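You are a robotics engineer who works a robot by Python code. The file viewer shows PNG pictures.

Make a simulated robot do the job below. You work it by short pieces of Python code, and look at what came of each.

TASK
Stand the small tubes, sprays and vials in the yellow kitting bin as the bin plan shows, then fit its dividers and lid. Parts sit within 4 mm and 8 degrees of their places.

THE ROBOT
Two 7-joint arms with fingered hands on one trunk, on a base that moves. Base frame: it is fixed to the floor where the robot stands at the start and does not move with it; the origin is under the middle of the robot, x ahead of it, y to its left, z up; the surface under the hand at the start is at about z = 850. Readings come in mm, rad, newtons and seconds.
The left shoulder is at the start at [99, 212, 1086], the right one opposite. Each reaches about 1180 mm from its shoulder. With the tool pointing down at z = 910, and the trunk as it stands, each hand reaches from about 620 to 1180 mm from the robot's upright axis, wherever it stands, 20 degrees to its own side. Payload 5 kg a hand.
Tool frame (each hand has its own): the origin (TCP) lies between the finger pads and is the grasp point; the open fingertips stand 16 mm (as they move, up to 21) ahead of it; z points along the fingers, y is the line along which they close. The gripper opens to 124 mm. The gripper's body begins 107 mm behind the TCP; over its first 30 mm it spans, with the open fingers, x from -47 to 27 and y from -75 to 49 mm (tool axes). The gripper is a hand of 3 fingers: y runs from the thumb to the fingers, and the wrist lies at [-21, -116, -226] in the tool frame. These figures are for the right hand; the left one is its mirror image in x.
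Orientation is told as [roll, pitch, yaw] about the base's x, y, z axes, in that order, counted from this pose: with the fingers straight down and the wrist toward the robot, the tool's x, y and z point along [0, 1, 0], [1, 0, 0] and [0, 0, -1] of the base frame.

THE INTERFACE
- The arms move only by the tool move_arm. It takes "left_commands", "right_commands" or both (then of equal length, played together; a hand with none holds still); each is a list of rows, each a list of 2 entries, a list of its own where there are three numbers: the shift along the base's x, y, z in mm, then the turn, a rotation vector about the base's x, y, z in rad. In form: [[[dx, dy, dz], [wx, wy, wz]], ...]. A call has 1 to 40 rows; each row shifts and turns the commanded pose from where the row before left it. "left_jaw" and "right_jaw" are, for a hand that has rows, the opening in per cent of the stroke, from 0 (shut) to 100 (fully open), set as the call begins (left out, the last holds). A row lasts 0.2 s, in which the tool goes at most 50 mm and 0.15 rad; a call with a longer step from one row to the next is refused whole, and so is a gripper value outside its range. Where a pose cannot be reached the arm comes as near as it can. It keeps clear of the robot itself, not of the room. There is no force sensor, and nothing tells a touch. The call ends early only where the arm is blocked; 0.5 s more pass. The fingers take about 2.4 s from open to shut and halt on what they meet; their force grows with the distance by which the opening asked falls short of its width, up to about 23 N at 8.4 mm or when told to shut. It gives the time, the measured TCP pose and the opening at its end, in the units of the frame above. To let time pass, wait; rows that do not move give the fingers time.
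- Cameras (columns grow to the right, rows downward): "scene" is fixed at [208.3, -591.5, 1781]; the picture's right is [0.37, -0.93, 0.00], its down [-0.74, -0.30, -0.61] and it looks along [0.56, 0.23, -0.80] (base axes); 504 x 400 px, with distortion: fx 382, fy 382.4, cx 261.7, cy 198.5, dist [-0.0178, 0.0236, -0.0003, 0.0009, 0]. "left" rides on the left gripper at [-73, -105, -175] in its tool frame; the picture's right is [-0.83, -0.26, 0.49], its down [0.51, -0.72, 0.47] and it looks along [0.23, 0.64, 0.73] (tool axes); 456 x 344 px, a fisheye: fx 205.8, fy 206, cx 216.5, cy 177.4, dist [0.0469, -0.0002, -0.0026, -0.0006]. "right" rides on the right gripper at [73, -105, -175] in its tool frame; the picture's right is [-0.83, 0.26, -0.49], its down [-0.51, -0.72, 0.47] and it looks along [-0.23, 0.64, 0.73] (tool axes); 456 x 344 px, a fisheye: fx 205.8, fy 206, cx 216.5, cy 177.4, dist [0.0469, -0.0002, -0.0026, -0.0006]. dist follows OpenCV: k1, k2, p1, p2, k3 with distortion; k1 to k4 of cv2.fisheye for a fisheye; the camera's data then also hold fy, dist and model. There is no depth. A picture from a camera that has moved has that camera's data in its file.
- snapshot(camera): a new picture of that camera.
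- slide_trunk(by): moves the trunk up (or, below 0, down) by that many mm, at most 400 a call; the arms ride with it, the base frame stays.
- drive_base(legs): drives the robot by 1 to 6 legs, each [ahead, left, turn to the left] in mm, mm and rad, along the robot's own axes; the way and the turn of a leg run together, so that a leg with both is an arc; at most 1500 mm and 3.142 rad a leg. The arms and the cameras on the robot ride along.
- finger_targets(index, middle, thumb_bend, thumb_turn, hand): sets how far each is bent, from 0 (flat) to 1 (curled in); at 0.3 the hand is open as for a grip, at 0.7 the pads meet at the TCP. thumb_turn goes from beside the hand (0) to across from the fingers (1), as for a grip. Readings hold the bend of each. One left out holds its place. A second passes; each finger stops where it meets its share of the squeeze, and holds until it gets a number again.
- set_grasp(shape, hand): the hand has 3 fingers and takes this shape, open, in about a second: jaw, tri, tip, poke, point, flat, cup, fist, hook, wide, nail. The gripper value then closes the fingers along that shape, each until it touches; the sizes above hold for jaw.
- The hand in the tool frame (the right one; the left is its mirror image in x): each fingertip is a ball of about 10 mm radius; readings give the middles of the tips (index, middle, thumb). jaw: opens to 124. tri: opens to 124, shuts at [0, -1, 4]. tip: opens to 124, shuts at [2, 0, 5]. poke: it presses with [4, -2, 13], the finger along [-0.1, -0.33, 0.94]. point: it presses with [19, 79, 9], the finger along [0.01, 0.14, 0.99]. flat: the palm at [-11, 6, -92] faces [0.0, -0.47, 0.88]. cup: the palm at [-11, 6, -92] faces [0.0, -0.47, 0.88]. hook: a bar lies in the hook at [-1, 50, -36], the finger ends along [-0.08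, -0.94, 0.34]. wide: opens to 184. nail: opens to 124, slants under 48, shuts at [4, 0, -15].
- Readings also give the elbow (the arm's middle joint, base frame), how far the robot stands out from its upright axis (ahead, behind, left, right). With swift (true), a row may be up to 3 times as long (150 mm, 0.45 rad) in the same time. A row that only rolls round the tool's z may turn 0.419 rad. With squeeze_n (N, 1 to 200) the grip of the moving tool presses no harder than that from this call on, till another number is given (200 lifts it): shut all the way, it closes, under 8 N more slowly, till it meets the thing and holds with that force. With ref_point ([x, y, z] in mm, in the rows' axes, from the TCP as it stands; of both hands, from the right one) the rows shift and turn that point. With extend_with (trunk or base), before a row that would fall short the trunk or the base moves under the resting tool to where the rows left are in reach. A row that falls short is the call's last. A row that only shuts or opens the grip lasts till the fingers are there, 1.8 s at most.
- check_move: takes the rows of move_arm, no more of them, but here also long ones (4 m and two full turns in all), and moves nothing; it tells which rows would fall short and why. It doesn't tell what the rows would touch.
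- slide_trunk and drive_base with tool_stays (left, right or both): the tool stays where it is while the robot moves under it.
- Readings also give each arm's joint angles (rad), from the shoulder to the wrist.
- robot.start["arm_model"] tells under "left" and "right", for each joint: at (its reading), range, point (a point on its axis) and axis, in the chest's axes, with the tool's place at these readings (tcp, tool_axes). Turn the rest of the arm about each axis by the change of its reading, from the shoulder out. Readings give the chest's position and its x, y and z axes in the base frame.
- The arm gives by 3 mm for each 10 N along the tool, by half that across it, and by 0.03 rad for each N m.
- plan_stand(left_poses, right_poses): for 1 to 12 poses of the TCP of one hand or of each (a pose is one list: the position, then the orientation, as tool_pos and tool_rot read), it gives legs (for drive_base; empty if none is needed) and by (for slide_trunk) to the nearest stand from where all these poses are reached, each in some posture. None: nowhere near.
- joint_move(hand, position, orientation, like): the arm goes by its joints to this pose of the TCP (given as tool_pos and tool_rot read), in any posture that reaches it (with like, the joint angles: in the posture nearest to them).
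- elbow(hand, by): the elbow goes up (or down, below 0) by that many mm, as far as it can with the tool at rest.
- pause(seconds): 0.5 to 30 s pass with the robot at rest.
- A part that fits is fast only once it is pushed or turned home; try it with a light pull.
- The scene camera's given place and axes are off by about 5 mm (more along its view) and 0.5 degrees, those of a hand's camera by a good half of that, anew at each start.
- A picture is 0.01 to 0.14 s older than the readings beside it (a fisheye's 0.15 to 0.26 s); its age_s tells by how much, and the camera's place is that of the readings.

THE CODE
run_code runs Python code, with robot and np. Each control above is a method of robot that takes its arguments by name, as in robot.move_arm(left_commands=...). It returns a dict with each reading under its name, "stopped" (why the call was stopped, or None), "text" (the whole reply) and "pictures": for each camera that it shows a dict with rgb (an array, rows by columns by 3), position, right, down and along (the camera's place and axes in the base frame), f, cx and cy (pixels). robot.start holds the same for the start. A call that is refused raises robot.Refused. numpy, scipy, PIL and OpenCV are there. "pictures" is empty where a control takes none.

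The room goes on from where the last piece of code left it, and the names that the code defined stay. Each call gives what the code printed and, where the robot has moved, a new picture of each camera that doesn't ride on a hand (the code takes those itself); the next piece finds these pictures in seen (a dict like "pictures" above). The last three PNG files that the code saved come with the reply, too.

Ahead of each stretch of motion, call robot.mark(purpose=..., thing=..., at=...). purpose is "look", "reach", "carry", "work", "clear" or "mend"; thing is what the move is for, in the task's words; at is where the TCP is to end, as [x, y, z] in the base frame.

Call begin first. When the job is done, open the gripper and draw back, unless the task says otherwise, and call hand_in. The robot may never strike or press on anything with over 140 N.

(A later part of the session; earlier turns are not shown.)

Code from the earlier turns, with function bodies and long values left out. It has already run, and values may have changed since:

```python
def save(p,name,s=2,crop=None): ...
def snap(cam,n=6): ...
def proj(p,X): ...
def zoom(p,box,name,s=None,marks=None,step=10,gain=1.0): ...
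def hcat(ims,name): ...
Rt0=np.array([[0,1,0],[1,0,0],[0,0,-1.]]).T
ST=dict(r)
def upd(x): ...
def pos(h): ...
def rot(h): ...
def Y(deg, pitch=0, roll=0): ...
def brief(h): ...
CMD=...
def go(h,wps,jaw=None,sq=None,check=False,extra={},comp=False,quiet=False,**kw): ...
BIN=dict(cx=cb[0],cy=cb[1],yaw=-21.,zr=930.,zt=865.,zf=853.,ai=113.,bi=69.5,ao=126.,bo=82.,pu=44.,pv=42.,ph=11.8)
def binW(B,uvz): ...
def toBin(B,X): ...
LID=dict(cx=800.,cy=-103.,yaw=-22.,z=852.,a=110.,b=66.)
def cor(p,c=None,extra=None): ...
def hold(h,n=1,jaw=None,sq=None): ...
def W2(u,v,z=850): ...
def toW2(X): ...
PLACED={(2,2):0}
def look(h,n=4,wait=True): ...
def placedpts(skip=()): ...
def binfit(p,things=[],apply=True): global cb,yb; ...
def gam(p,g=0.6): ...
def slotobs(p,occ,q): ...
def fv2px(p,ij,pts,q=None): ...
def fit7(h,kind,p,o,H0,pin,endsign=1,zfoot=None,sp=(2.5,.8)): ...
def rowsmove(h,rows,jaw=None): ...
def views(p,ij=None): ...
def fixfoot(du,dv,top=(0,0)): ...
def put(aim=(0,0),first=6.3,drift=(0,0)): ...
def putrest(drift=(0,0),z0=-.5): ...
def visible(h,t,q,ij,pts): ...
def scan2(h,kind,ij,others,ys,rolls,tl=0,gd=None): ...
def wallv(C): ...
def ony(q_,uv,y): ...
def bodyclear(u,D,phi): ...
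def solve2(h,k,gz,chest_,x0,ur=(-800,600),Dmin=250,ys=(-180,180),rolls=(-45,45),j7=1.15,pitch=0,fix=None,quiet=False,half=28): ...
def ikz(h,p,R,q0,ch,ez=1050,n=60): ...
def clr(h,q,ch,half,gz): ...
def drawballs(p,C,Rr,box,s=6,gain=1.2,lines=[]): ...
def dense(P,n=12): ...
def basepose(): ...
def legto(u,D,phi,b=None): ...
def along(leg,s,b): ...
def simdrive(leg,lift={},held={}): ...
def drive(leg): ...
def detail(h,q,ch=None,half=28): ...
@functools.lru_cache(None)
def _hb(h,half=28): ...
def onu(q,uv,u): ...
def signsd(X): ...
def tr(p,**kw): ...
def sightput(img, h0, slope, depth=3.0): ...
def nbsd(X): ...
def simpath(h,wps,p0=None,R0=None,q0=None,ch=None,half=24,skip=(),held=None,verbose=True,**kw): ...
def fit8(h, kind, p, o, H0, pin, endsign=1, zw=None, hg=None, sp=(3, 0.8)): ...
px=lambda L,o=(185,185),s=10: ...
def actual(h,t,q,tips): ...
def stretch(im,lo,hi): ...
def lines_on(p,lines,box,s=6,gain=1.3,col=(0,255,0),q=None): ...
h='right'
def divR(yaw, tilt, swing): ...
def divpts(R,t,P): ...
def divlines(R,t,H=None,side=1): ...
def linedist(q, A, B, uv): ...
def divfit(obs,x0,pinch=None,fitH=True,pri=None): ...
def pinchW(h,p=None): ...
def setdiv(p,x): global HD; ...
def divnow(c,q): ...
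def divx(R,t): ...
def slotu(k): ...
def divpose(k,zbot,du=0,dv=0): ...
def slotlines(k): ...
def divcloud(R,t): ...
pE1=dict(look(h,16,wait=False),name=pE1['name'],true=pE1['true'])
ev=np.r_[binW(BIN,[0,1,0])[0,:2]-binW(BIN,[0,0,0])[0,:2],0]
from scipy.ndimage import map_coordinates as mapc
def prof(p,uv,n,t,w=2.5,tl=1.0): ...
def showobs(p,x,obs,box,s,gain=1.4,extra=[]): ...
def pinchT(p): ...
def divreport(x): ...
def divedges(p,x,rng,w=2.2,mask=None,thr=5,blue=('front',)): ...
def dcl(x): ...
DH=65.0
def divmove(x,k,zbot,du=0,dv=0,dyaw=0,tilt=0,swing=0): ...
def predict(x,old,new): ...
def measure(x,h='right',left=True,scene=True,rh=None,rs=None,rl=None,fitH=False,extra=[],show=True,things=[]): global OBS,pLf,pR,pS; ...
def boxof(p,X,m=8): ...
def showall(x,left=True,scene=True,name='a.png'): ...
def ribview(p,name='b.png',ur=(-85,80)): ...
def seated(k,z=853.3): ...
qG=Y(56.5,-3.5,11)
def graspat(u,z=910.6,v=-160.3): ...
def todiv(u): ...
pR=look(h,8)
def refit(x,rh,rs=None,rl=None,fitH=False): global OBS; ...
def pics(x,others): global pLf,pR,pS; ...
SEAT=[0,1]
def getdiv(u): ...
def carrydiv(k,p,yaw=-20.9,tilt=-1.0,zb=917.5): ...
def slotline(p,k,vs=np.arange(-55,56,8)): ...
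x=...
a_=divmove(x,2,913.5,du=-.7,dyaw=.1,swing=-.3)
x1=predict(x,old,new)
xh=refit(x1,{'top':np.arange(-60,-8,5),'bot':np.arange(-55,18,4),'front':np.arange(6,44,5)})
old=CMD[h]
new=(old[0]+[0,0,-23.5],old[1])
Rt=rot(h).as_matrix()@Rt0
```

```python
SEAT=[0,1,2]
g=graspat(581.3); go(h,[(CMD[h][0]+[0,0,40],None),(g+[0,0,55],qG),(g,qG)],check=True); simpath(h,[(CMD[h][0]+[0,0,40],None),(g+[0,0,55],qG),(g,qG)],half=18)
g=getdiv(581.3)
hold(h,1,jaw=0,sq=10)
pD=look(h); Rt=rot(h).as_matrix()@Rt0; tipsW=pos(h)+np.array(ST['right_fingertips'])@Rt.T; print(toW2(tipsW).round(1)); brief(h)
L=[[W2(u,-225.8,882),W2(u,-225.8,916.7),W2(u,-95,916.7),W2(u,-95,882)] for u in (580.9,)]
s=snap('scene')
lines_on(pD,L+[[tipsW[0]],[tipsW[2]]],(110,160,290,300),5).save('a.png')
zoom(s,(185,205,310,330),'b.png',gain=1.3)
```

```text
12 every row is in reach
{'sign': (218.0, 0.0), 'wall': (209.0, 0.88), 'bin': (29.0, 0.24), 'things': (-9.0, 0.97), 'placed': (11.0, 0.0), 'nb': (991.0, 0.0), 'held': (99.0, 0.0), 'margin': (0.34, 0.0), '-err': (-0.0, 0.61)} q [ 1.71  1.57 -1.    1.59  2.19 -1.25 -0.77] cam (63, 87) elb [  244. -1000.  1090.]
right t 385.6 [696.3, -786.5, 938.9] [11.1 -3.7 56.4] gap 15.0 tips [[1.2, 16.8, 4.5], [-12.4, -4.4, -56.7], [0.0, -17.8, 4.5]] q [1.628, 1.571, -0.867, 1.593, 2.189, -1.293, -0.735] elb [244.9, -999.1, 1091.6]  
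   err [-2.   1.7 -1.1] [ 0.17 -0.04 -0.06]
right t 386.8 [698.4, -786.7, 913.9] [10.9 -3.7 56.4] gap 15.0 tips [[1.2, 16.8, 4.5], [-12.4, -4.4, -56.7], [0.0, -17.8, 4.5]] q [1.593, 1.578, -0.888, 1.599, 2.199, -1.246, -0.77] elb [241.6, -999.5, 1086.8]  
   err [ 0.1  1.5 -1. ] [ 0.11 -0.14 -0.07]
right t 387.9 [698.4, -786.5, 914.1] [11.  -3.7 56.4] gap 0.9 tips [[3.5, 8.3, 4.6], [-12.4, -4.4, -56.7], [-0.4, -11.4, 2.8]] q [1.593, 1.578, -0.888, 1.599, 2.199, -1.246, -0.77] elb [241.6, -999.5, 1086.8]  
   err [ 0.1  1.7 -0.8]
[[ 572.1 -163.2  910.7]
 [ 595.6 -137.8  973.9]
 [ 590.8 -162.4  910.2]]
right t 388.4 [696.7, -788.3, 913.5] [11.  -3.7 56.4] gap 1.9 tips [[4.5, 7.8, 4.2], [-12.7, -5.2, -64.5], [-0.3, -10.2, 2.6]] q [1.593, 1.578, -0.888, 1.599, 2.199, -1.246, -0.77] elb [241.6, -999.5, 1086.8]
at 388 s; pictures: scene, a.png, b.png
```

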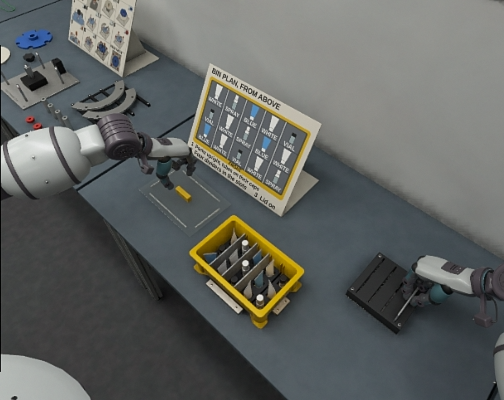

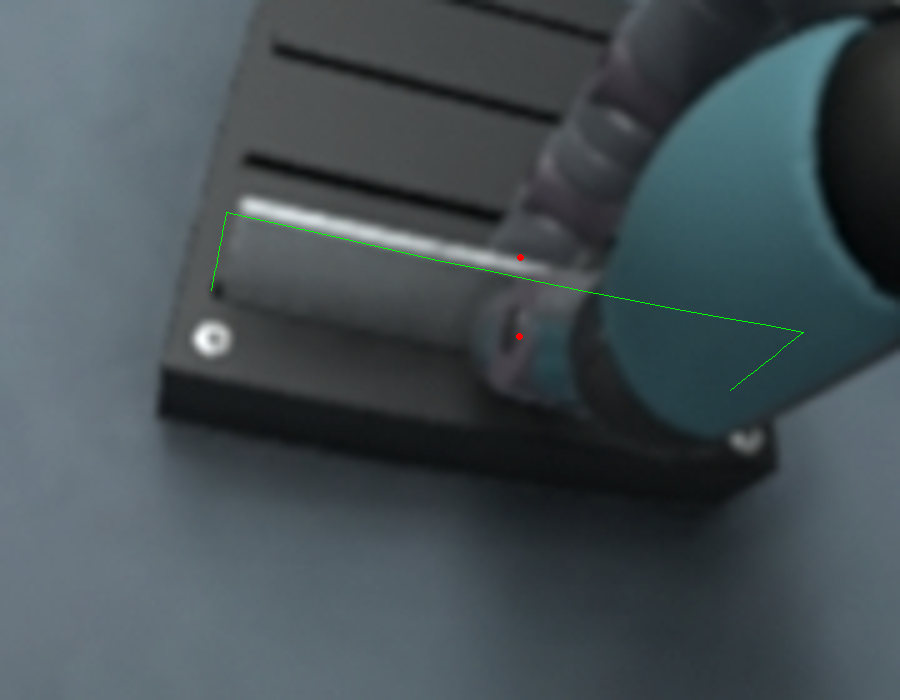

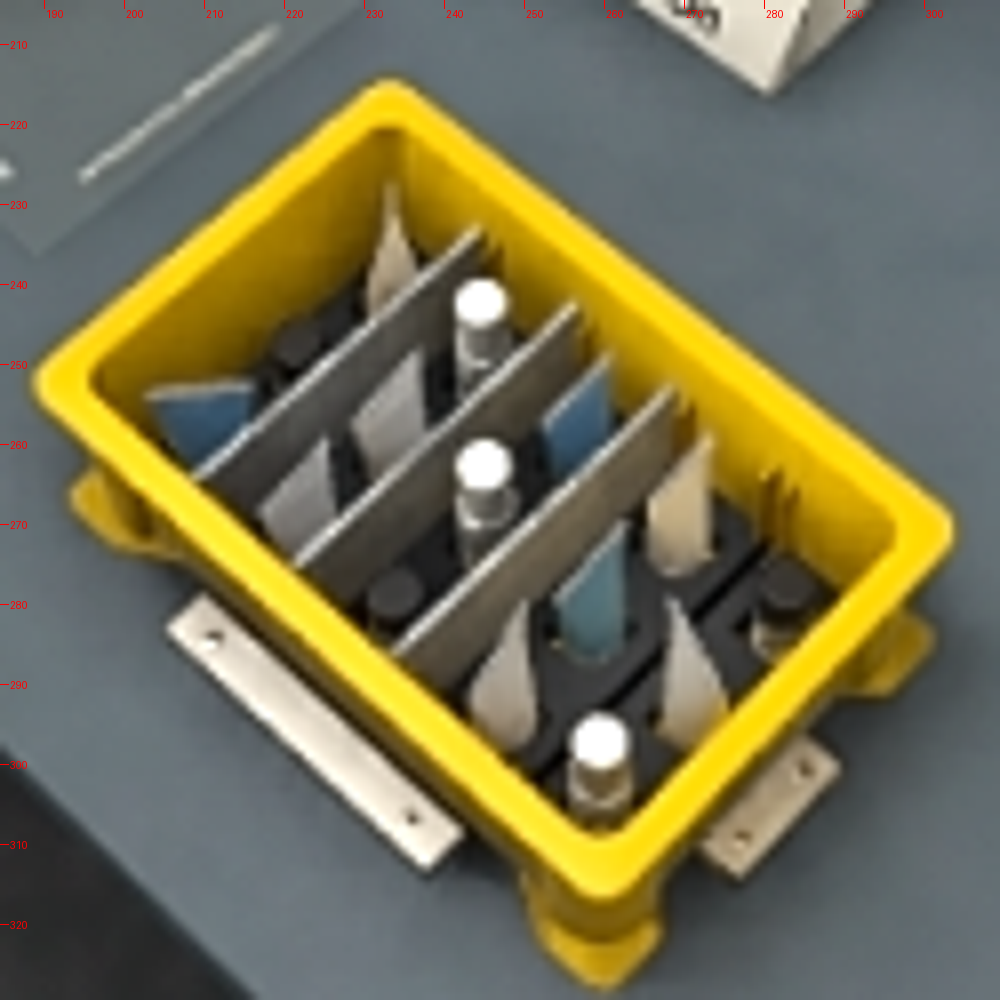

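```python
def carrydiv(k,p,yaw=-20.3,tilt=-1.0,swing=-.7,zb=917.5,dv=-.3):
    pw=pinchT(p); x=np.r_[pw+[0,0,6.8],yaw,tilt,swing,DH]; old=CMD[h]
    new=divmove(x,k,zb,du=-1.3,dv=dv); P,Q=new; p0=old[0]
    simpath(h,[(p0+[0,0,100],None),(P+[0,0,35],Q),(P-[0,0,43],Q)],half=14)
    go(h,[(p0+[0,0,100],None),(P+[0,0,35],Q),(P-[0,0,43],Q)],check=True)
    robot.mark(purpose='carry',thing='divider',at=(P+[0,0,-43]).tolist())
    go(h,[(p0+[0,0,46],None)],v=18,ease=(.3,.6),end=(1,),quiet=True)
    p1=CMD[h][0]
    wps=[(np.r_[p1[:2]*.95+P[:2]*.05,1000],None),(np.r_[p1[:2]*.6+P[:2]*.4,1018],None),(np.r_[p1[:2]*.08+P[:2]*.92,1016],Q),(np.r_[P[:2],1003],Q)]
    go(h,wps,v=38,ease=(.5,),end=(.7,.4,.25),blend=16,quiet=True)
    go(h,[(P,Q)],v=11,ease=(),end=(.7,.4))
    return predict(x,old,new)
x1=carrydiv(3,pD)
pics(x1,SEAT)
RH={'top':np.arange(-60,-34,5),'bot':np.arange(-58,18,4),'front':np.arange(8,62,5)}; RS={'top':np.arange(-60,-25,5),'bot':np.arange(-50,10,5),'front':np.arange(6,50,6)}
xh=refit(x1,RH); x=refit(x1,RH,RS)
showall(x,left=False); ribview(pR,ur=(-30,125)); brief(h); slotline(pR,3)
```

```text
{'sign': (229.0, 0.97), 'wall': (208.0, 0.14), 'bin': (18.0, 0.97), 'things': (-8.0, 0.0), 'placed': (4.0, 0.97), 'nb': (1034.0, 0.97), 'held': (99.0, 0.0), 'margin': (0.31, 0.97), '-err': (-0.0, 0.17)} q [ 1.69  1.3  -0.85  2.2   1.69 -1.09  0.14] cam (-14, 107) elb [ 347. -951. 1031.]
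13 every row is in reach
right t 393.7 [602.4, -448.8, 977.7] [10.3 -4.8 56.3] gap 0.1 tips [[2.9, 9.1, 5.1], [-12.6, -3.1, -70.8], [0.1, -8.9, 2.7]] q [1.768, 1.281, -0.831, 2.189, 1.737, -1.162, 0.159] elb [357.8, -947.6, 1040.1]  
   err [-1.5 -1.1 -1.1] [-0.03 -0.26 -0.01]
track pk 0 rim 19 slot 0 rms 0.54 tcp [ 603.6 -448.   977.1] minus cmd [-0.2 -0.3 -1.7] [-0.01  0.01  0.  ]
  slots {}
sd [0.63 0.62 1.05 0.8  0.34 1.13 0.01] rms 0.91 32
bf [ 67.4 -70.6 924.8] bb [ 58.5  58.2 905.7] tf [ 68.5 -60.9 989.1] tb [ 59.6  67.8 970. ] yaw-bin 3.96 tilt 1.5 swing -8.4 H 65.0
pinch in div [-0.  -2.1 -6.4]
sd [0.73 0.58 1.06 0.66 0.3  1.01 0.01] rms 1.03 57
bf [ 65.3 -70.3 921.2] bb [ 60.2  59.3 907.2] tf [ 66.2 -63.3 985.8] tb [ 61.1  66.4 971.8] yaw-bin 2.26 tilt 1.1 swing -6.2 H 65.0
pinch in div [ 0.4 -0.5 -5.4]
right t 394.2 [602.3, -448.8, 978.0] [10.3 -4.8 56.3] gap 0.1 tips [[2.9, 9.1, 5.1], [-12.6, -3.1, -70.8], [0.1, -8.9, 2.7]] q [1.768, 1.281, -0.831, 2.189, 1.737, -1.161, 0.161] elb [357.8, -947.6, 1040.1]  
slot 3 [(-55, -1.4, 7), (-47, -4.0, 102), (-39, -4.0, 186), (-31, 4.0, 169), (-23, -1.4, 15), (-15, -1.4, 12), (-7, -1.5, 11), (1, -1.4, 10), (9, -4.0, 43), (17, 4.0, 84), (25, -1.5, 8), (33, -1.4, 5), (41, -1.5, 5), (49, -1.5, 5)]
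at 394 s; pictures: scene, a.png, b.png
```

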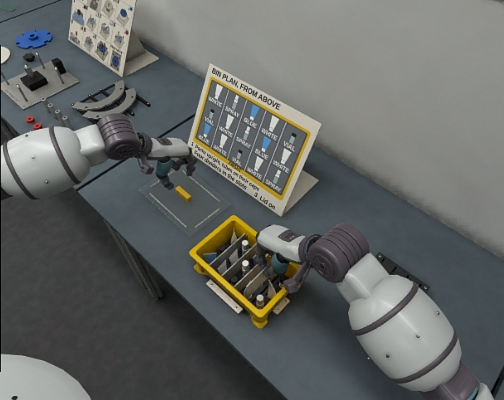

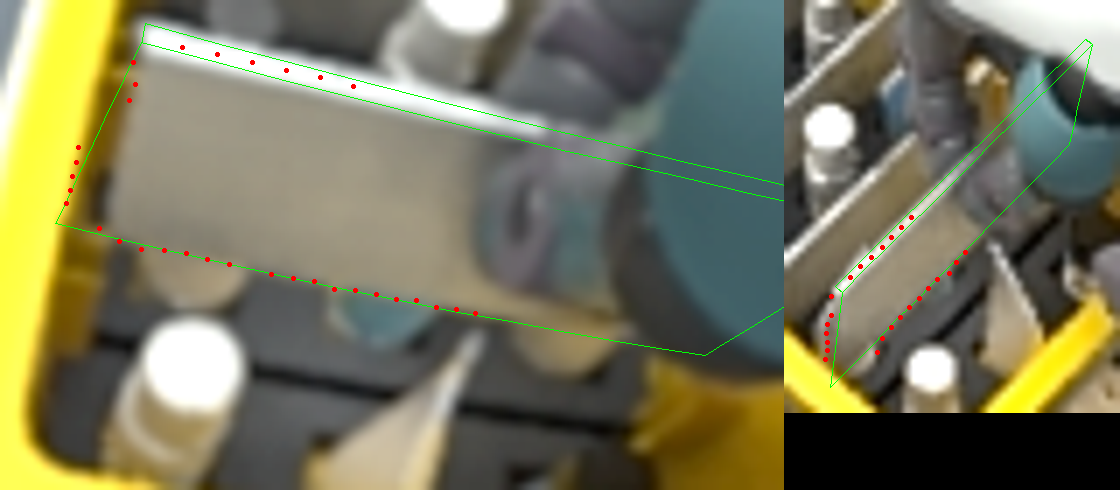

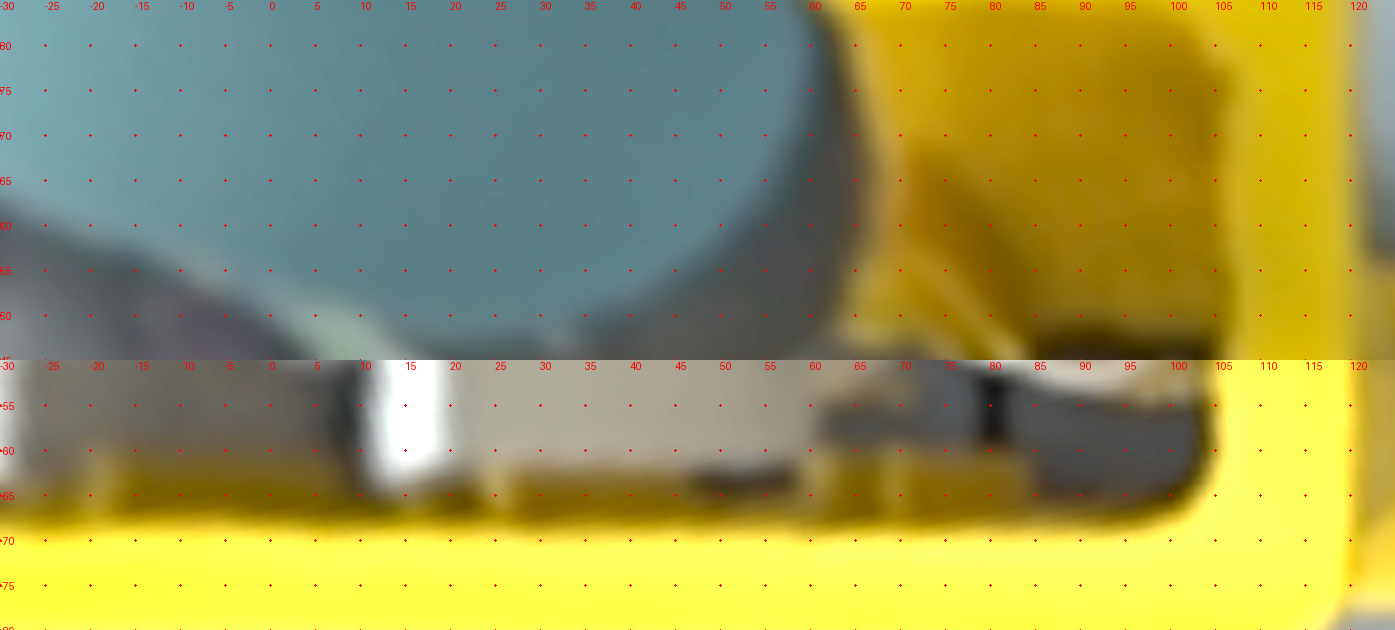

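```python
x2=x1.copy(); x2[:3]+=3.3*ev
RH={'top':np.arange(-60,-10,5),'bot':np.arange(-58,18,4),'front':np.arange(6,62,4)}
PIN=(-2.8,-6.5)
xh=refit(x2,RH); x=refit(x2,RH,{'top':np.arange(-60,-25,5),'bot':np.arange(-40,10,5)})
showall(x,left=False)
```

```text
sd [0.47 0.75 1.26 0.55 0.31 0.65 0.01] rms 0.35 42
bf [ 63.3 -62.3 915.6] bb [ 63.5  68.2 917.2] tf [ 63.5 -63.1 980.6] tb [ 63.8  67.4 982.2] yaw-bin -0.12 tilt 0.2 swing 0.7 H 65.0
pinch in div [ 0.4 -1.8 -7.9]
sd [0.48 0.64 1.1  0.51 0.29 0.65 0.01] rms 0.46 59
bf [ 64.3 -62.4 917.4] bb [ 64.   68.1 918.7] tf [ 64.8 -63.  982.4] tb [ 64.5  67.4 983.7] yaw-bin 0.12 tilt 0.4 swing 0.5 H 65.0
pinch in div [-0.5 -1.8 -9.5]
at 394 s; pictures: a.png
```

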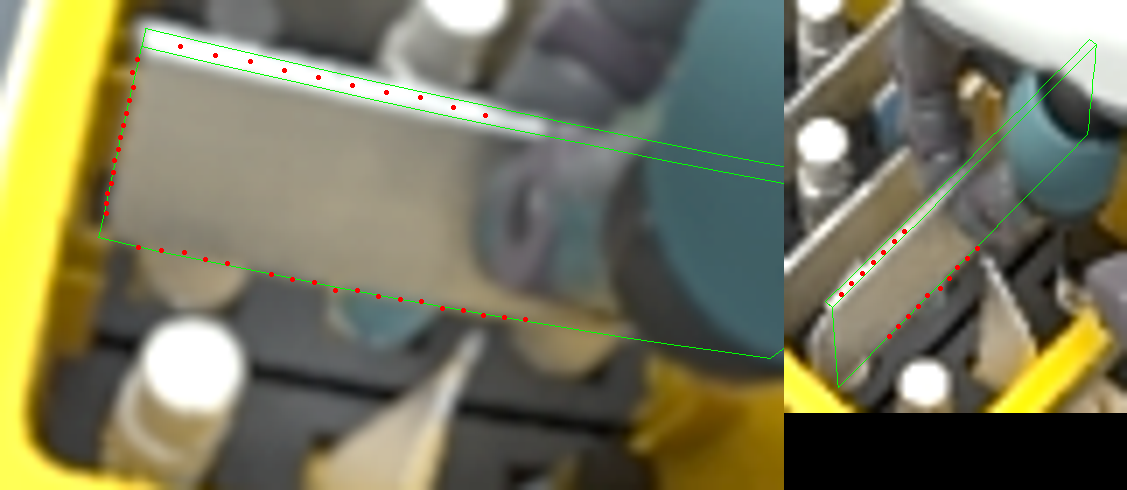

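```python
x=xh
old=CMD[h]; a_=divmove(x,3,913.5,du=-1.4,dv=.3,swing=.2); new=divmove(x,3,899,du=-1.4,dv=.3,swing=.2)
go(h,[a_,new],v=5,ease=(.8,),end=(.8,),blend=0)
x1=predict(x,old,new); divreport(x1)
pics(x1,SEAT)
xh=refit(x1,{'top':np.arange(-60,-8,5),'bot':np.arange(-55,18,4),'front':np.arange(6,44,5)})
showall(xh,left=False); brief(h)
Rt=rot(h).as_matrix()@Rt0; print(toBin(BIN,pos(h)+np.array(ST['right_fingertips'])@Rt.T).round(1))
```

```text
right t 395.5 [601.6, -448.8, 960.4] [10.5 -4.2 56.4] gap 0.2 tips [[2.9, 9.1, 5.1], [-12.6, -3.1, -70.8], [0.1, -8.9, 2.7]] q [1.738, 1.292, -0.84, 2.197, 1.724, -1.138, 0.154] elb [354.2, -950.7, 1034.7]  
   err [ 0.2 -0.7 -0.9] [-0.41 -0.33  0.  ]
bf [ 64.9 -64.9 898.8] bb [ 64.9  65.5 899.2] tf [ 64.9 -65.2 963.8] tb [ 64.9  65.3 964.2] yaw-bin 0.0 tilt -0.0 swing 0.2 H 65.0
track pk 0 rim 19 slot 1 rms 0.52 tcp [ 600.9 -450.4  961.1] minus cmd [-0.5 -2.3 -0.2] [-0.    0.   -0.01]
  slots {66: [(-18, -0.2)]}
sd [0.57 0.75 1.27 0.85 0.42 1.22 0.01] rms 0.83 35
bf [ 67.9 -63.4 899.3] bb [ 68.4  67.  902. ] tf [ 66.4 -64.8 964.2] tb [ 66.9  65.7 967. ] yaw-bin -0.23 tilt -1.3 swing 1.2 H 65.0
pinch in div [ 0.4 -1.8 -8. ]
right t 396.0 [601.5, -448.8, 960.6] [10.5 -4.2 56.4] gap 0.2 tips [[2.9, 9.1, 5.1], [-12.6, -3.1, -70.8], [0.1, -8.9, 2.7]] q [1.738, 1.292, -0.84, 2.199, 1.724, -1.138, 0.154] elb [354.2, -950.7, 1034.7]  
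[[  56.4   -0.8  956.8]
 [  79.9   23.6 1027.5]
 [  74.7   -1.7  957.3]]
at 396 s; pictures: scene, a.png
```

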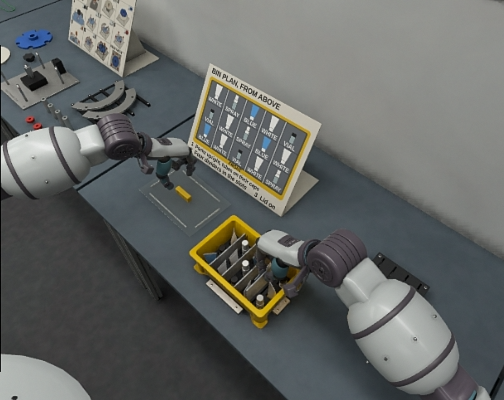

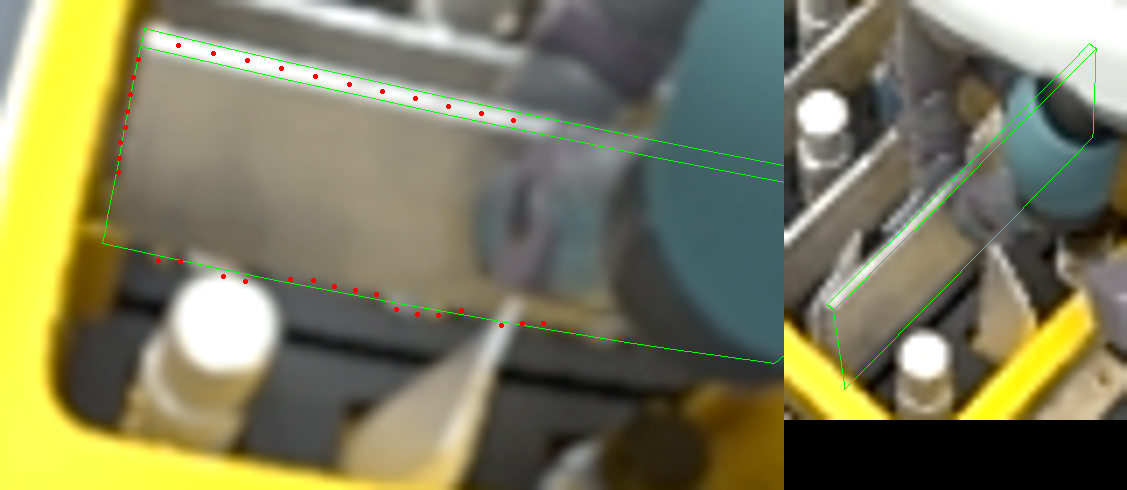

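```python
old=CMD[h]; new=(old[0]+[0,0,-24.5]-.4*ev,old[1])
go(h,[new],v=9,ease=(.6,),end=(.7,.4),blend=0)
Rt=rot(h).as_matrix()@Rt0; print(toBin(BIN,pos(h)+np.array(ST['right_fingertips'])@Rt.T).round(1))
robot.mark(purpose='clear',thing='divider',at=(CMD[h][0]+[0,0,30]).tolist())
hold(h,3,jaw=7)
pics(seated(3),SEAT); OBS=[]
showall(seated(3),left=False); brief(h)
```

```text
right t 397.3 [599.5, -449.0, 937.0] [10.6 -4.2 56.4] gap 0.2 tips [[2.9, 9.1, 5.1], [-12.6, -3.1, -70.8], [0.1, -8.9, 2.7]] q [1.693, 1.302, -0.852, 2.211, 1.693, -1.094, 0.143] elb [344.1, -953.0, 1029.6]  
   err [-1.6 -1.   0.2] [-0.35 -0.24  0.01]
[[  57.3   -2.6  933.2]
 [  80.8   21.9 1003.9]
 [  75.6   -3.6  933.7]]
right t 398.9 [599.4, -449.1, 937.3] [10.5 -4.2 56.4] gap 9.4 tips [[2.7, 13.8, 5.3], [-12.3, -4.0, -60.3], [0.6, -14.5, 3.0]] q [1.693, 1.302, -0.852, 2.211, 1.693, -1.094, 0.143] elb [344.1, -953.0, 1029.6]  
   err [-1.7 -1.1  0.5]
track pk 0 rim 18 slot 0 rms 0.44 tcp [ 600.4 -448.5  935.8] minus cmd [-0.7 -0.5 -1. ] [-0.01  0.01  0.01]
  slots {}
right t 399.4 [599.4, -449.0, 937.2] [10.5 -4.2 56.4] gap 9.4 tips [[2.7, 13.8, 5.3], [-12.5, -3.1, -57.2], [0.6, -14.5, 3.0]] q [1.693, 1.302, -0.852, 2.211, 1.693, -1.094, 0.143] elb [344.1, -953.0, 1029.6]
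at 399 s; pictures: scene, a.png
```

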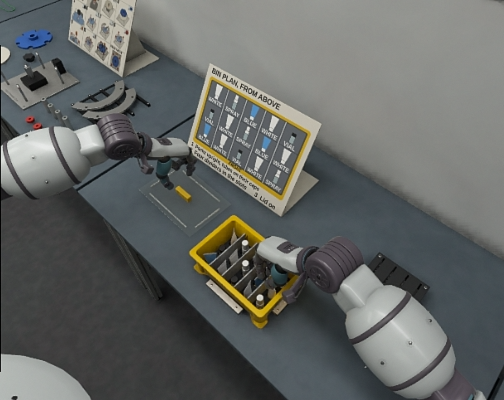

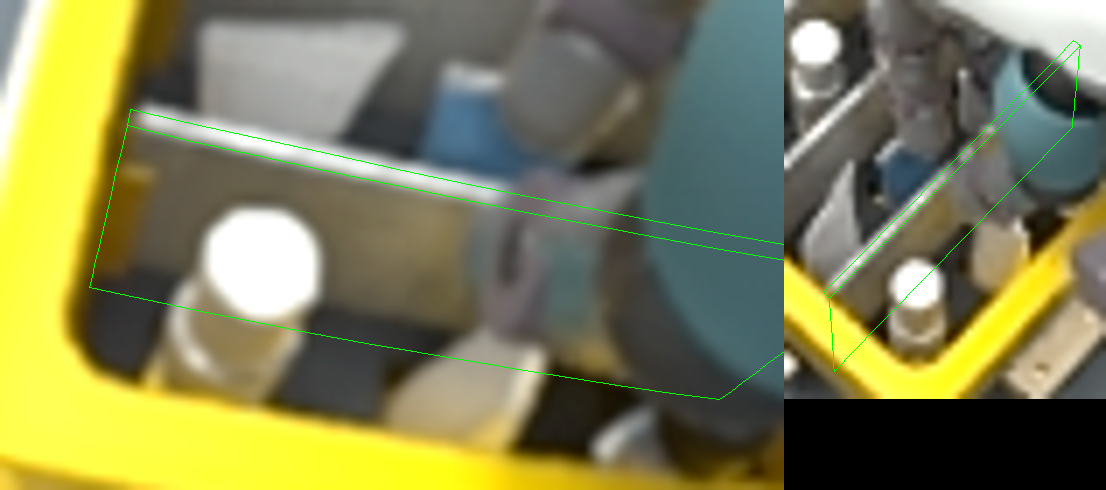

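```python
SEAT=[0,1,2,3]
p0=CMD[h][0]; park=binW(BIN,[215,0,1020])[0]
wps=[(np.r_[p0[:2],972],None),(binW(BIN,[110,0,1005])[0],None),(park,None)]
simpath(h,wps,half=15)
robot.mark(purpose='clear',thing='divider',at=park.tolist())
go(h,wps,v=32,ease=(.4,.7),end=(.7,.4),blend=20)
pPark=look(h,12); s=snap('scene',12)
binfit(s,placedpts()+[dcl(seated(k)) for k in SEAT],apply=False)
tr(pPark,things=placedpts()+[dcl(seated(k)) for k in SEAT],skip=list(PLACED))
tops=[binW(BIN,[[slotu(k),-65,918.3],[slotu(k),65,918.3]]) for k in SEAT]
save(pPark,'a.png',3)
hcat([lines_on(gam(pPark,.8),tops,boxof(pPark,binW(BIN,[[a,b,932] for a in(-126,126) for b in(-82,82)]),3),6,1.2),lines_on(gam(s,.8),tops,(185,210,310,325),7,1.1)],'b.png')
```

```text
{'sign': (235.0, 0.0), 'wall': (412.0, 0.07), 'bin': (21.0, 0.0), 'things': (156.0, 0.0), 'placed': (12.0, 0.0), 'nb': (1037.0, 0.0), 'held': (99.0, 0.0), 'margin': (0.31, 0.0), '-err': (-0.0, 0.2)} q [ 1.72  1.68 -0.77  2.2   2.12 -1.12 -0.18] cam (15, 107) elb [  200. -1010.  1120.]
right t 401.5 [547.3, -587.3, 1020.1] [11.1 -4.4 56.4] gap 9.4 tips [[2.7, 13.8, 5.3], [-12.9, -3.8, -55.4], [0.6, -14.5, 3.0]] q [1.684, 1.682, -0.738, 2.194, 2.128, -1.117, -0.187] elb [196.3, -1008.9, 1123.6]  
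   err [-1.4  0.4  0.1] [0.05 0.05 0.05]
bin [ 624.11 -386.38  -20.6 ] moved (u,v) [0.03 0.09] 0 21
track pk 0 rim 8 slot 0 rms 0.77 tcp [ 549.4 -588.  1018.9] minus cmd [ 0.7 -0.3 -1.1] [-0.02  0.    0.01]
  slots {}
at 402 s; pictures: scene, a.png, b.png
```

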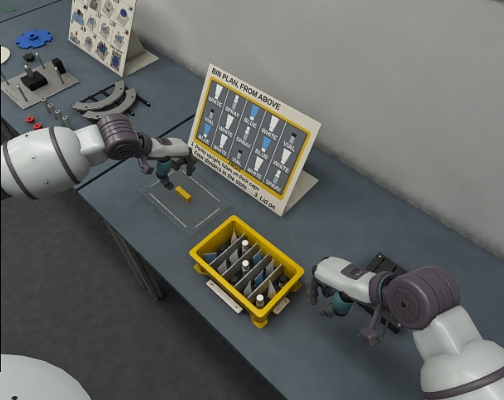

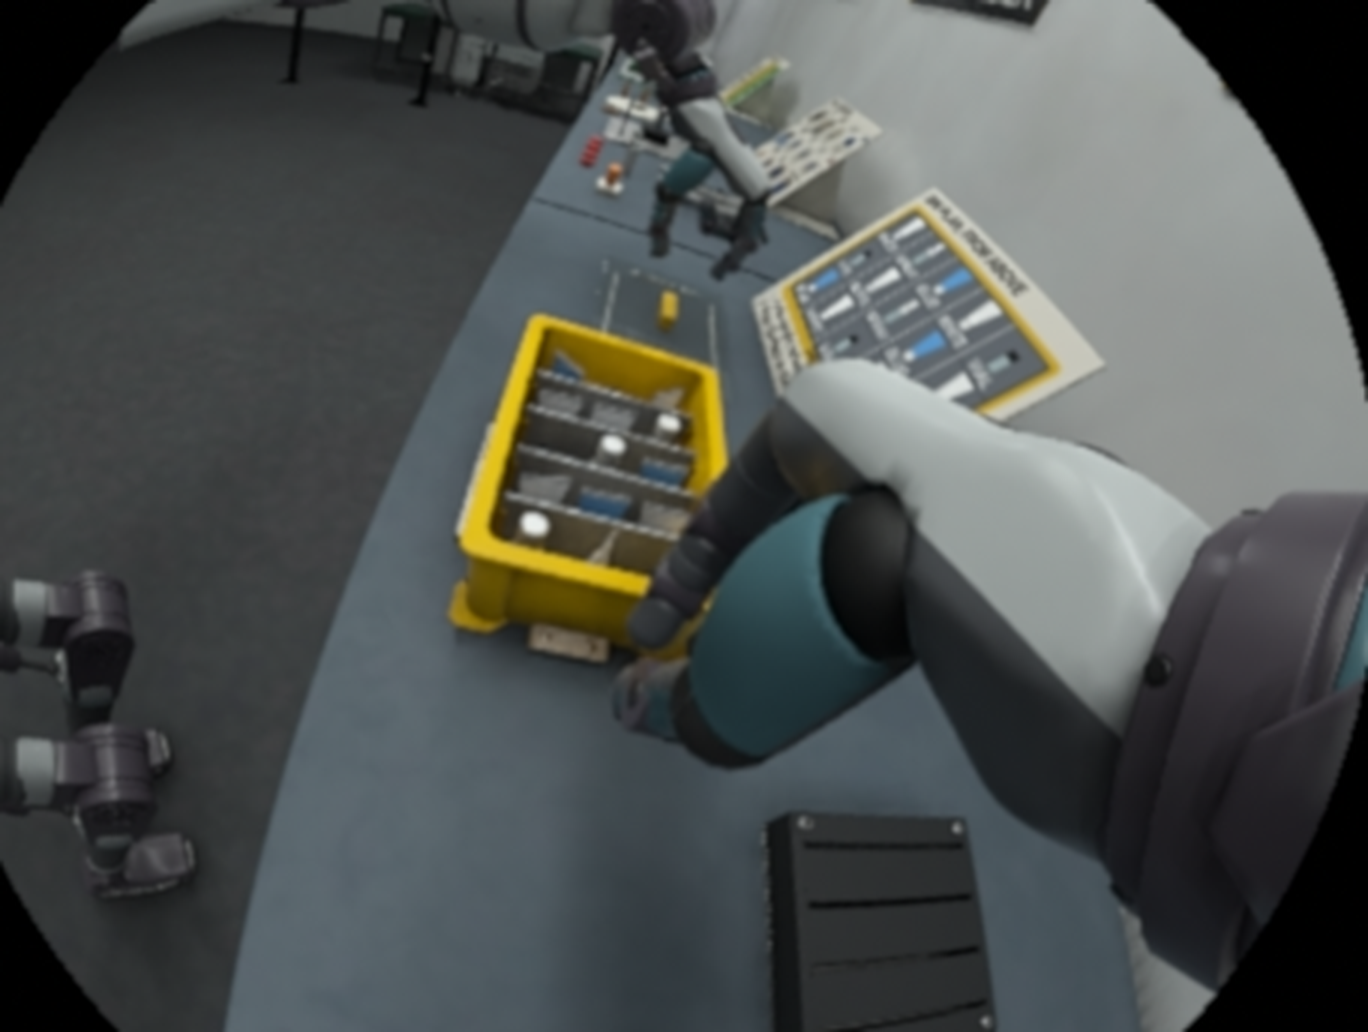

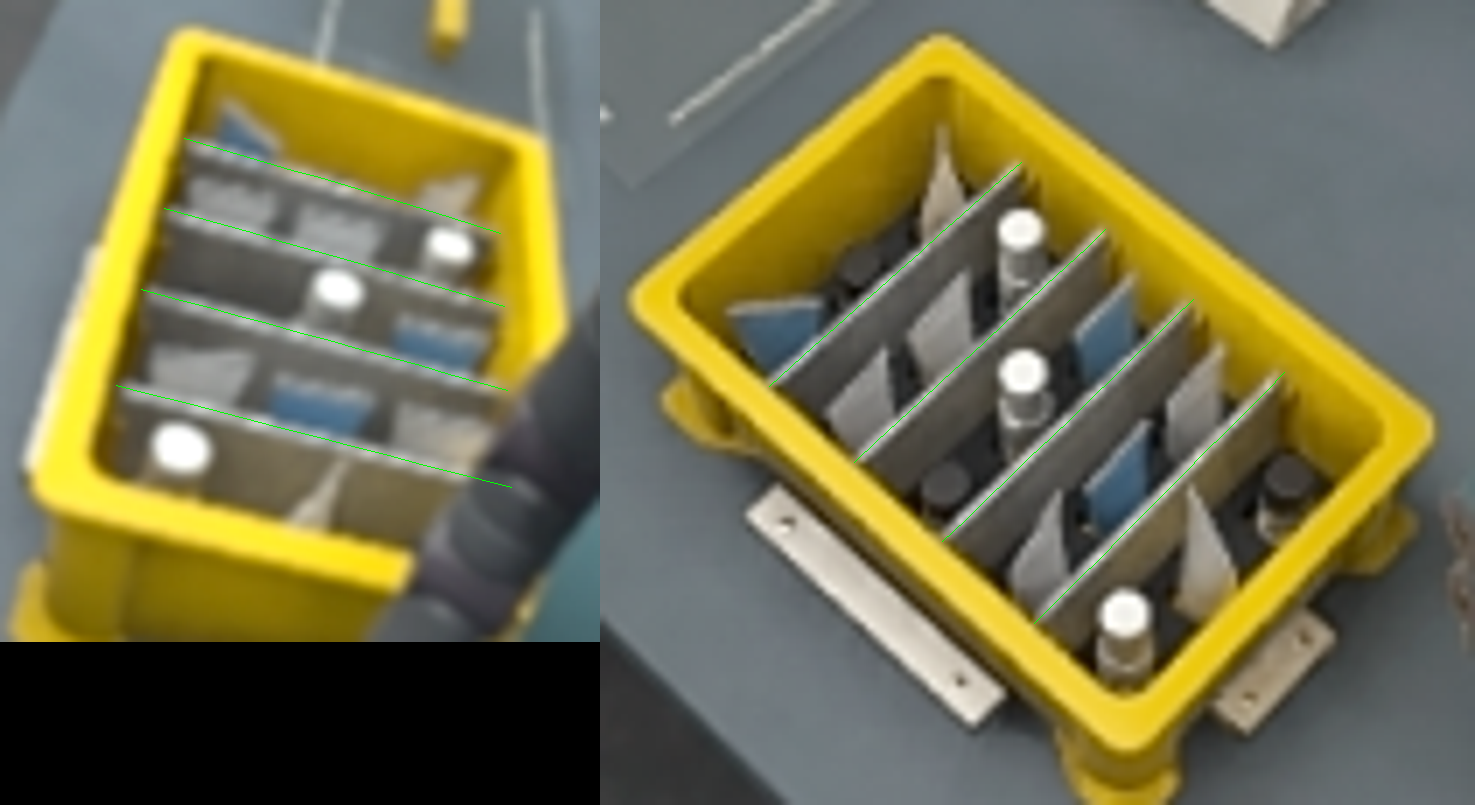

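```python
def lidR(yaw,tu=0,tv=0): return divR(yaw,tu,tv)   # columns u, v, up
LG=dict(A=126.,B=82.,a=109.72,b=65.66,zp=9.5,zl=2.,ka=31.,kb=8.,zk=26.5,la=84.,lb=52.)
def rect(a,b,z): return np.array([[-a,-b,z],[a,-b,z],[a,b,z],[-a,b,z],[-a,-b,z]],float)
def lidlines(R,t,g=LG):
    Ls=[rect(g['A'],g['B'],g['zp']),rect(g['ka'],g['kb'],g['zk']),rect(g['ka'],g['kb'],g['zp']),rect(g['a'],g['b'],g['zl'])]
    return [l@R.T+t for l in Ls]
R0l=lidR(LID['yaw']); t0l=np.array([LID['cx'],LID['cy'],850.5])
pL2=look('left',12,wait=False)
ln=lidlines(R0l,t0l)
hcat([lines_on(gam(pL2,.8),ln,(170,140,370,330),5,1.3),lines_on(gam(pE1,.8),ln,(178,115,260,200),8,1.3)],'a.png')
lines_on(gam(s,.8),ln,(130,160,240,245),10,1.3).save('b.png')
zoom(gam(pL2,.8),(215,200,285,255),'c.png',gain=1.3,step=5)
print(toW2(t0l))
```

```text
[[ -96.02958177 -308.35225081  850.5       ]]
at 402 s; pictures: a.png, b.png, c.png
```

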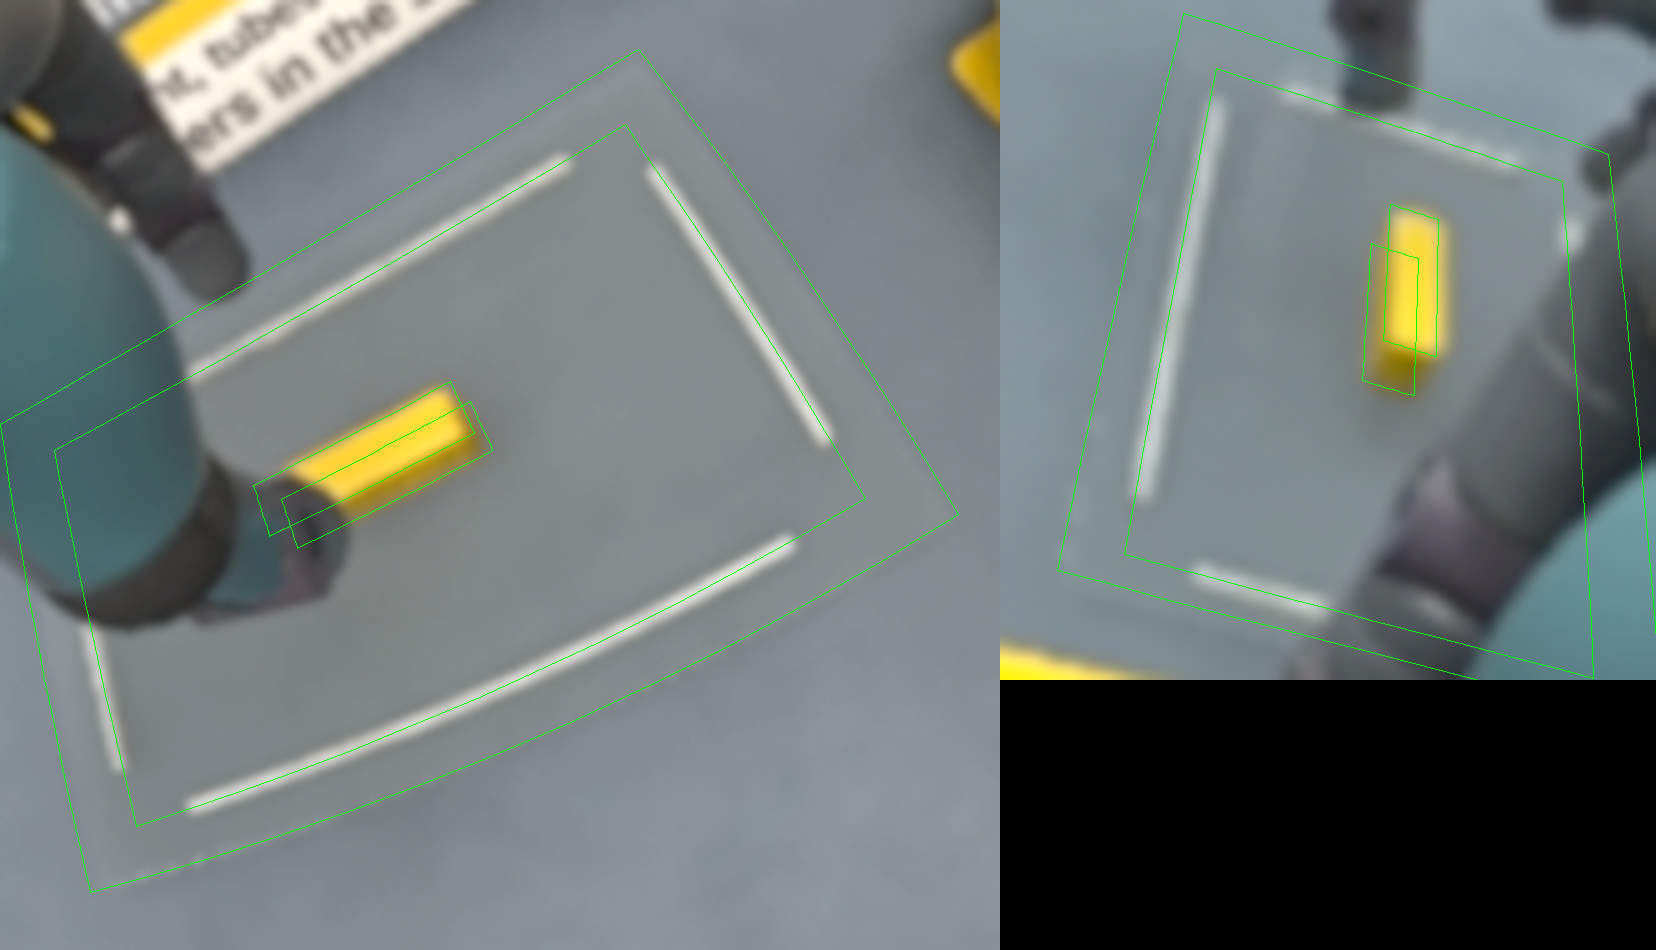

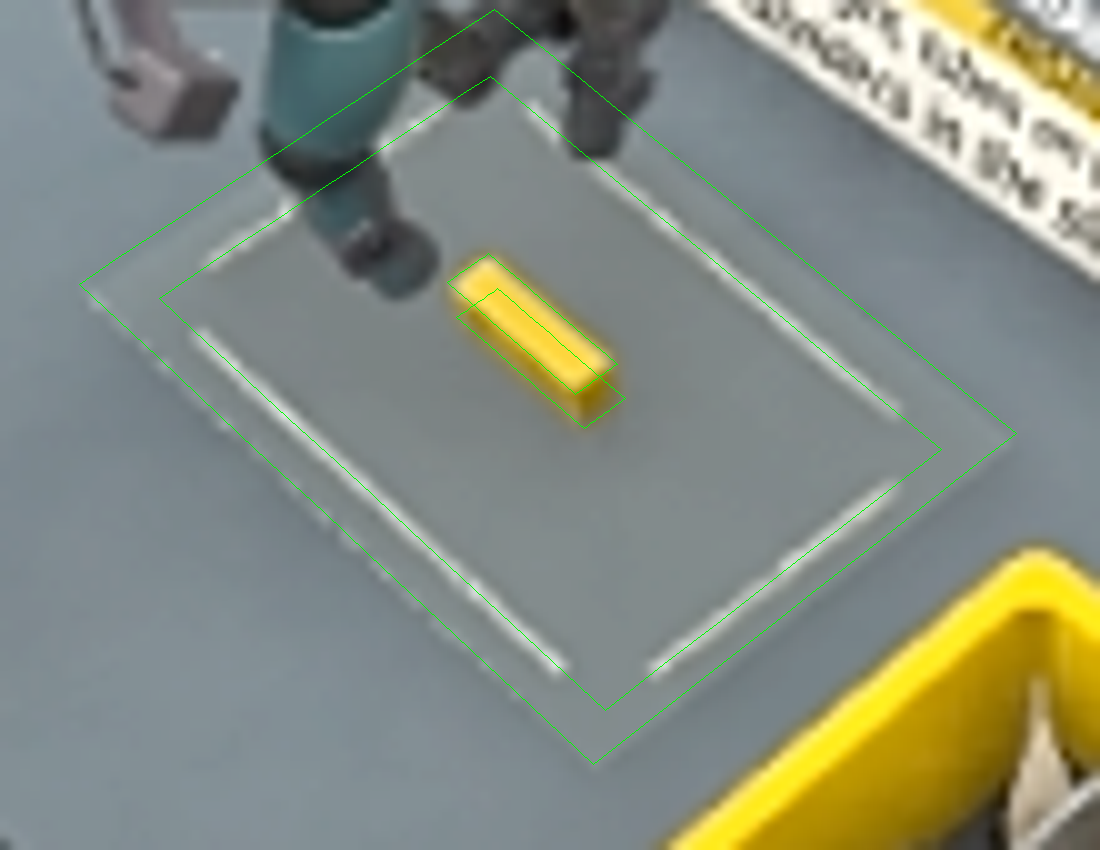

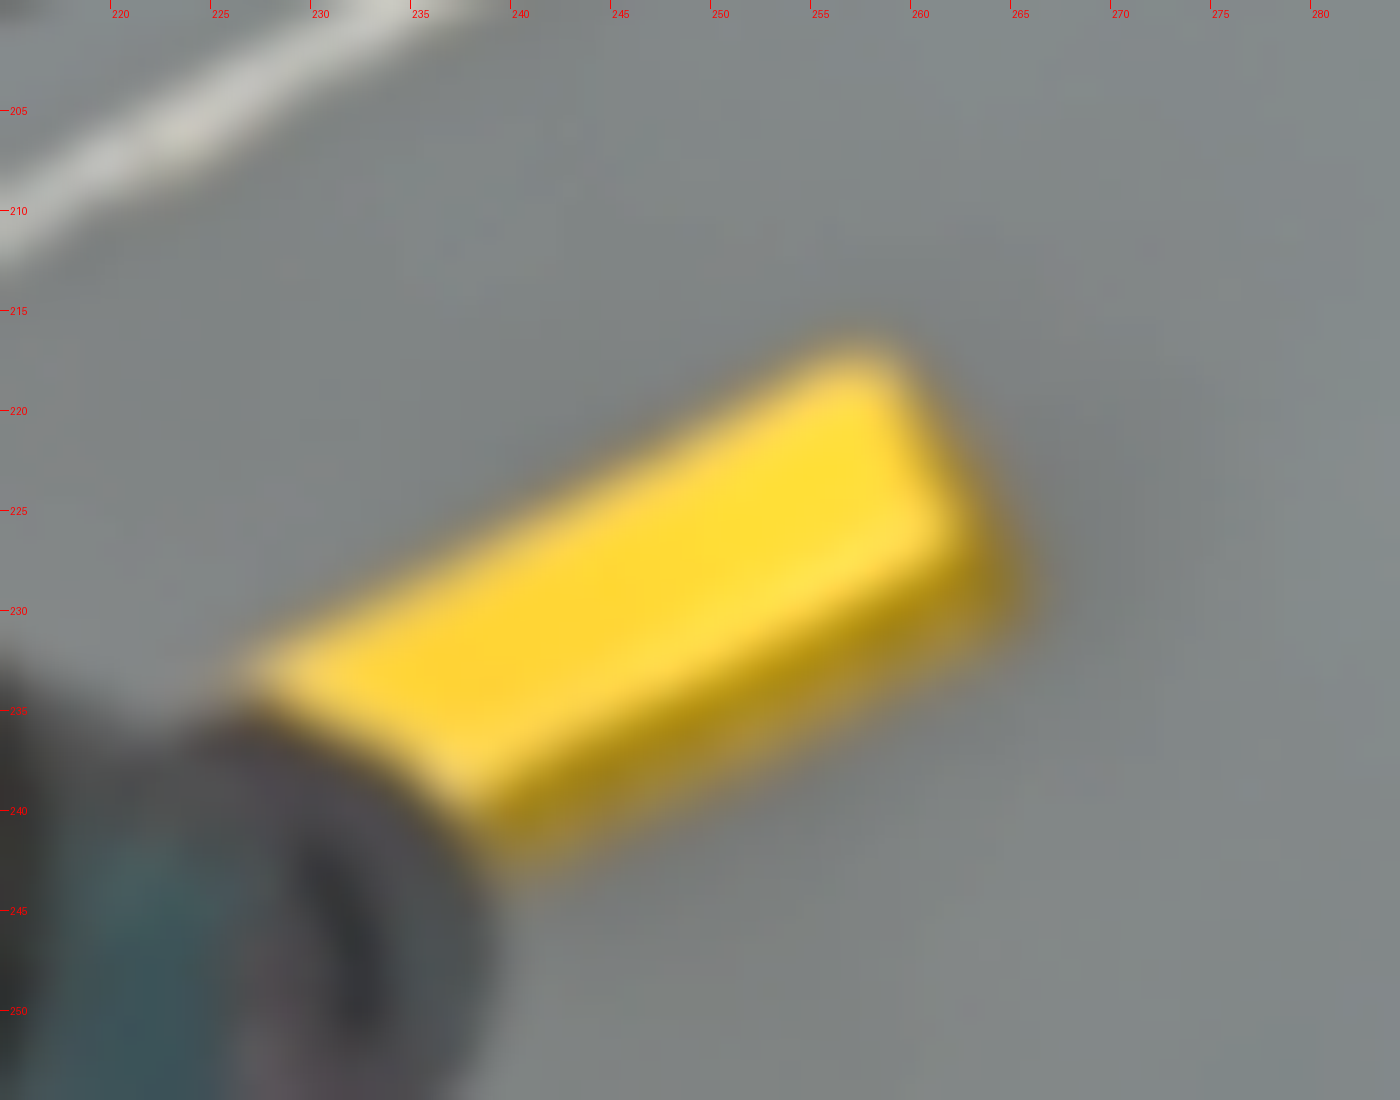

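```python
h='left'
qL=Y(-22,0,0); gL=np.array([LID['cx'],LID['cy'],876.5])-qL.as_matrix()@Rt0@np.array([2,-.5,0]); print(gL)
qB=Y(BIN['yaw'],0,0); pB=np.array([BIN['cx'],BIN['cy'],876.5+78])-qB.as_matrix()@Rt0@np.array([2,-.5,0])
wps=[(gL,qL),(gL+[0,0,105],None),(pB+[0,0,25],qB),(pB,qB)]
simpath(h,wps,half=28); go(h,wps,check=True);
brief('left')
```

```text
[ 794.52131842 -104.10407195  876.5       ]
{'sign': (107.0, 0.09), 'wall': (396.0, 0.14), 'bin': (34.0, 0.66), 'things': (108.0, 0.09), 'placed': (22.0, 0.97), 'nb': (649.0, 0.09), 'held': (99.0, 0.0), 'margin': (0.49, 0.97), '-err': (-0.0, 0.06)} q [ 2.37  0.37 -1.53  2.02  1.17 -1.3   1.16] cam (-87, 63) elb [ 431.  105. 1164.]
13 every row is in reach
left t 402.0 [793.5, -102.4, 945.2] [  0.1  -0.2 -22.2] gap 48.2 tips [[-0.5, 33.6, 4.4], [13.1, -4.7, -57.1], [-0.2, -34.5, 3.6]] q [2.358, 0.681, -1.613, 1.616, 1.456, -1.012, 0.396] elb [337.5, 223.2, 1146.0]
at 402 s; pictures: scene
```

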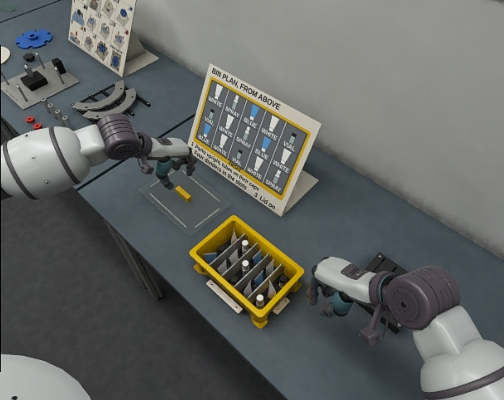

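```python
robot.mark(purpose='reach',thing='lid',at=gL.tolist())
r=upd(robot.set_grasp(shape='jaw',hand='left')); brief(h)
go(h,[(gL+[0,0,14],qL)],v=8,ease=(.6,),end=(.8,),jaw=28)
go(h,[(gL,qL)],v=6,ease=(),end=(.7,.4))
pK=look(h,8); s=snap('scene',8); brief(h)
Rt=rot(h).as_matrix()@Rt0; tipsW=pos(h)+np.array(ST['left_fingertips'])@Rt.T; print(((tipsW-t0l)@R0l).round(1))
hcat([lines_on(gam(pK,.8),ln+[[t] for t in tipsW],(150,120,400,344),4,1.3),lines_on(gam(s,.8),ln+[[t] for t in tipsW],(130,150,240,245),6,1.3)],'a.png')
```

```text
left t 402.9 [793.6, -102.4, 945.1] [  0.1  -0.2 -22.2] gap 116.6 tips [[-8.2, 68.5, 5.0], [14.9, 66.8, 4.2], [0.2, -70.7, 3.4]] q [2.358, 0.681, -1.613, 1.614, 1.456, -1.012, 0.396] elb [337.5, 223.2, 1146.0]  
left t 405.1 [794.6, -104.6, 889.8] [  0.1  -0.1 -22.2] gap 38.2 tips [[-7.8, 28.0, 4.8], [15.9, 27.9, 4.3], [1.0, -30.2, 4.4]] q [2.297, 0.681, -1.642, 1.63, 1.388, -0.951, 0.429] elb [341.7, 227.3, 1120.2]  
   err [ 0.1 -0.5 -0.7] [ 0.08 -0.1  -0.17]
left t 406.3 [794.0, -104.3, 875.9] [  0.1  -0.2 -22. ] gap 36.4 tips [[-8.0, 26.7, 4.7], [14.9, 27.2, 4.0], [-0.3, -28.4, 3.3]] q [2.278, 0.686, -1.644, 1.635, 1.368, -0.937, 0.435] elb [340.3, 226.7, 1111.2]  
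   err [-0.5 -0.2 -0.6] [ 0.02 -0.26 -0.  ]
left t 406.8 [794.1, -104.4, 875.8] [  0.1  -0.1 -22.2] gap 36.4 tips [[-8.0, 26.7, 4.7], [14.9, 27.2, 4.0], [-0.3, -28.4, 3.3]] q [2.278, 0.686, -1.644, 1.635, 1.368, -0.937, 0.433] elb [340.3, 226.7, 1111.2]  
[[ 10.5  26.9  20.6]
 [-12.4  27.5  21.4]
 [  2.6 -28.2  21.9]]
at 407 s; pictures: scene, a.png
```

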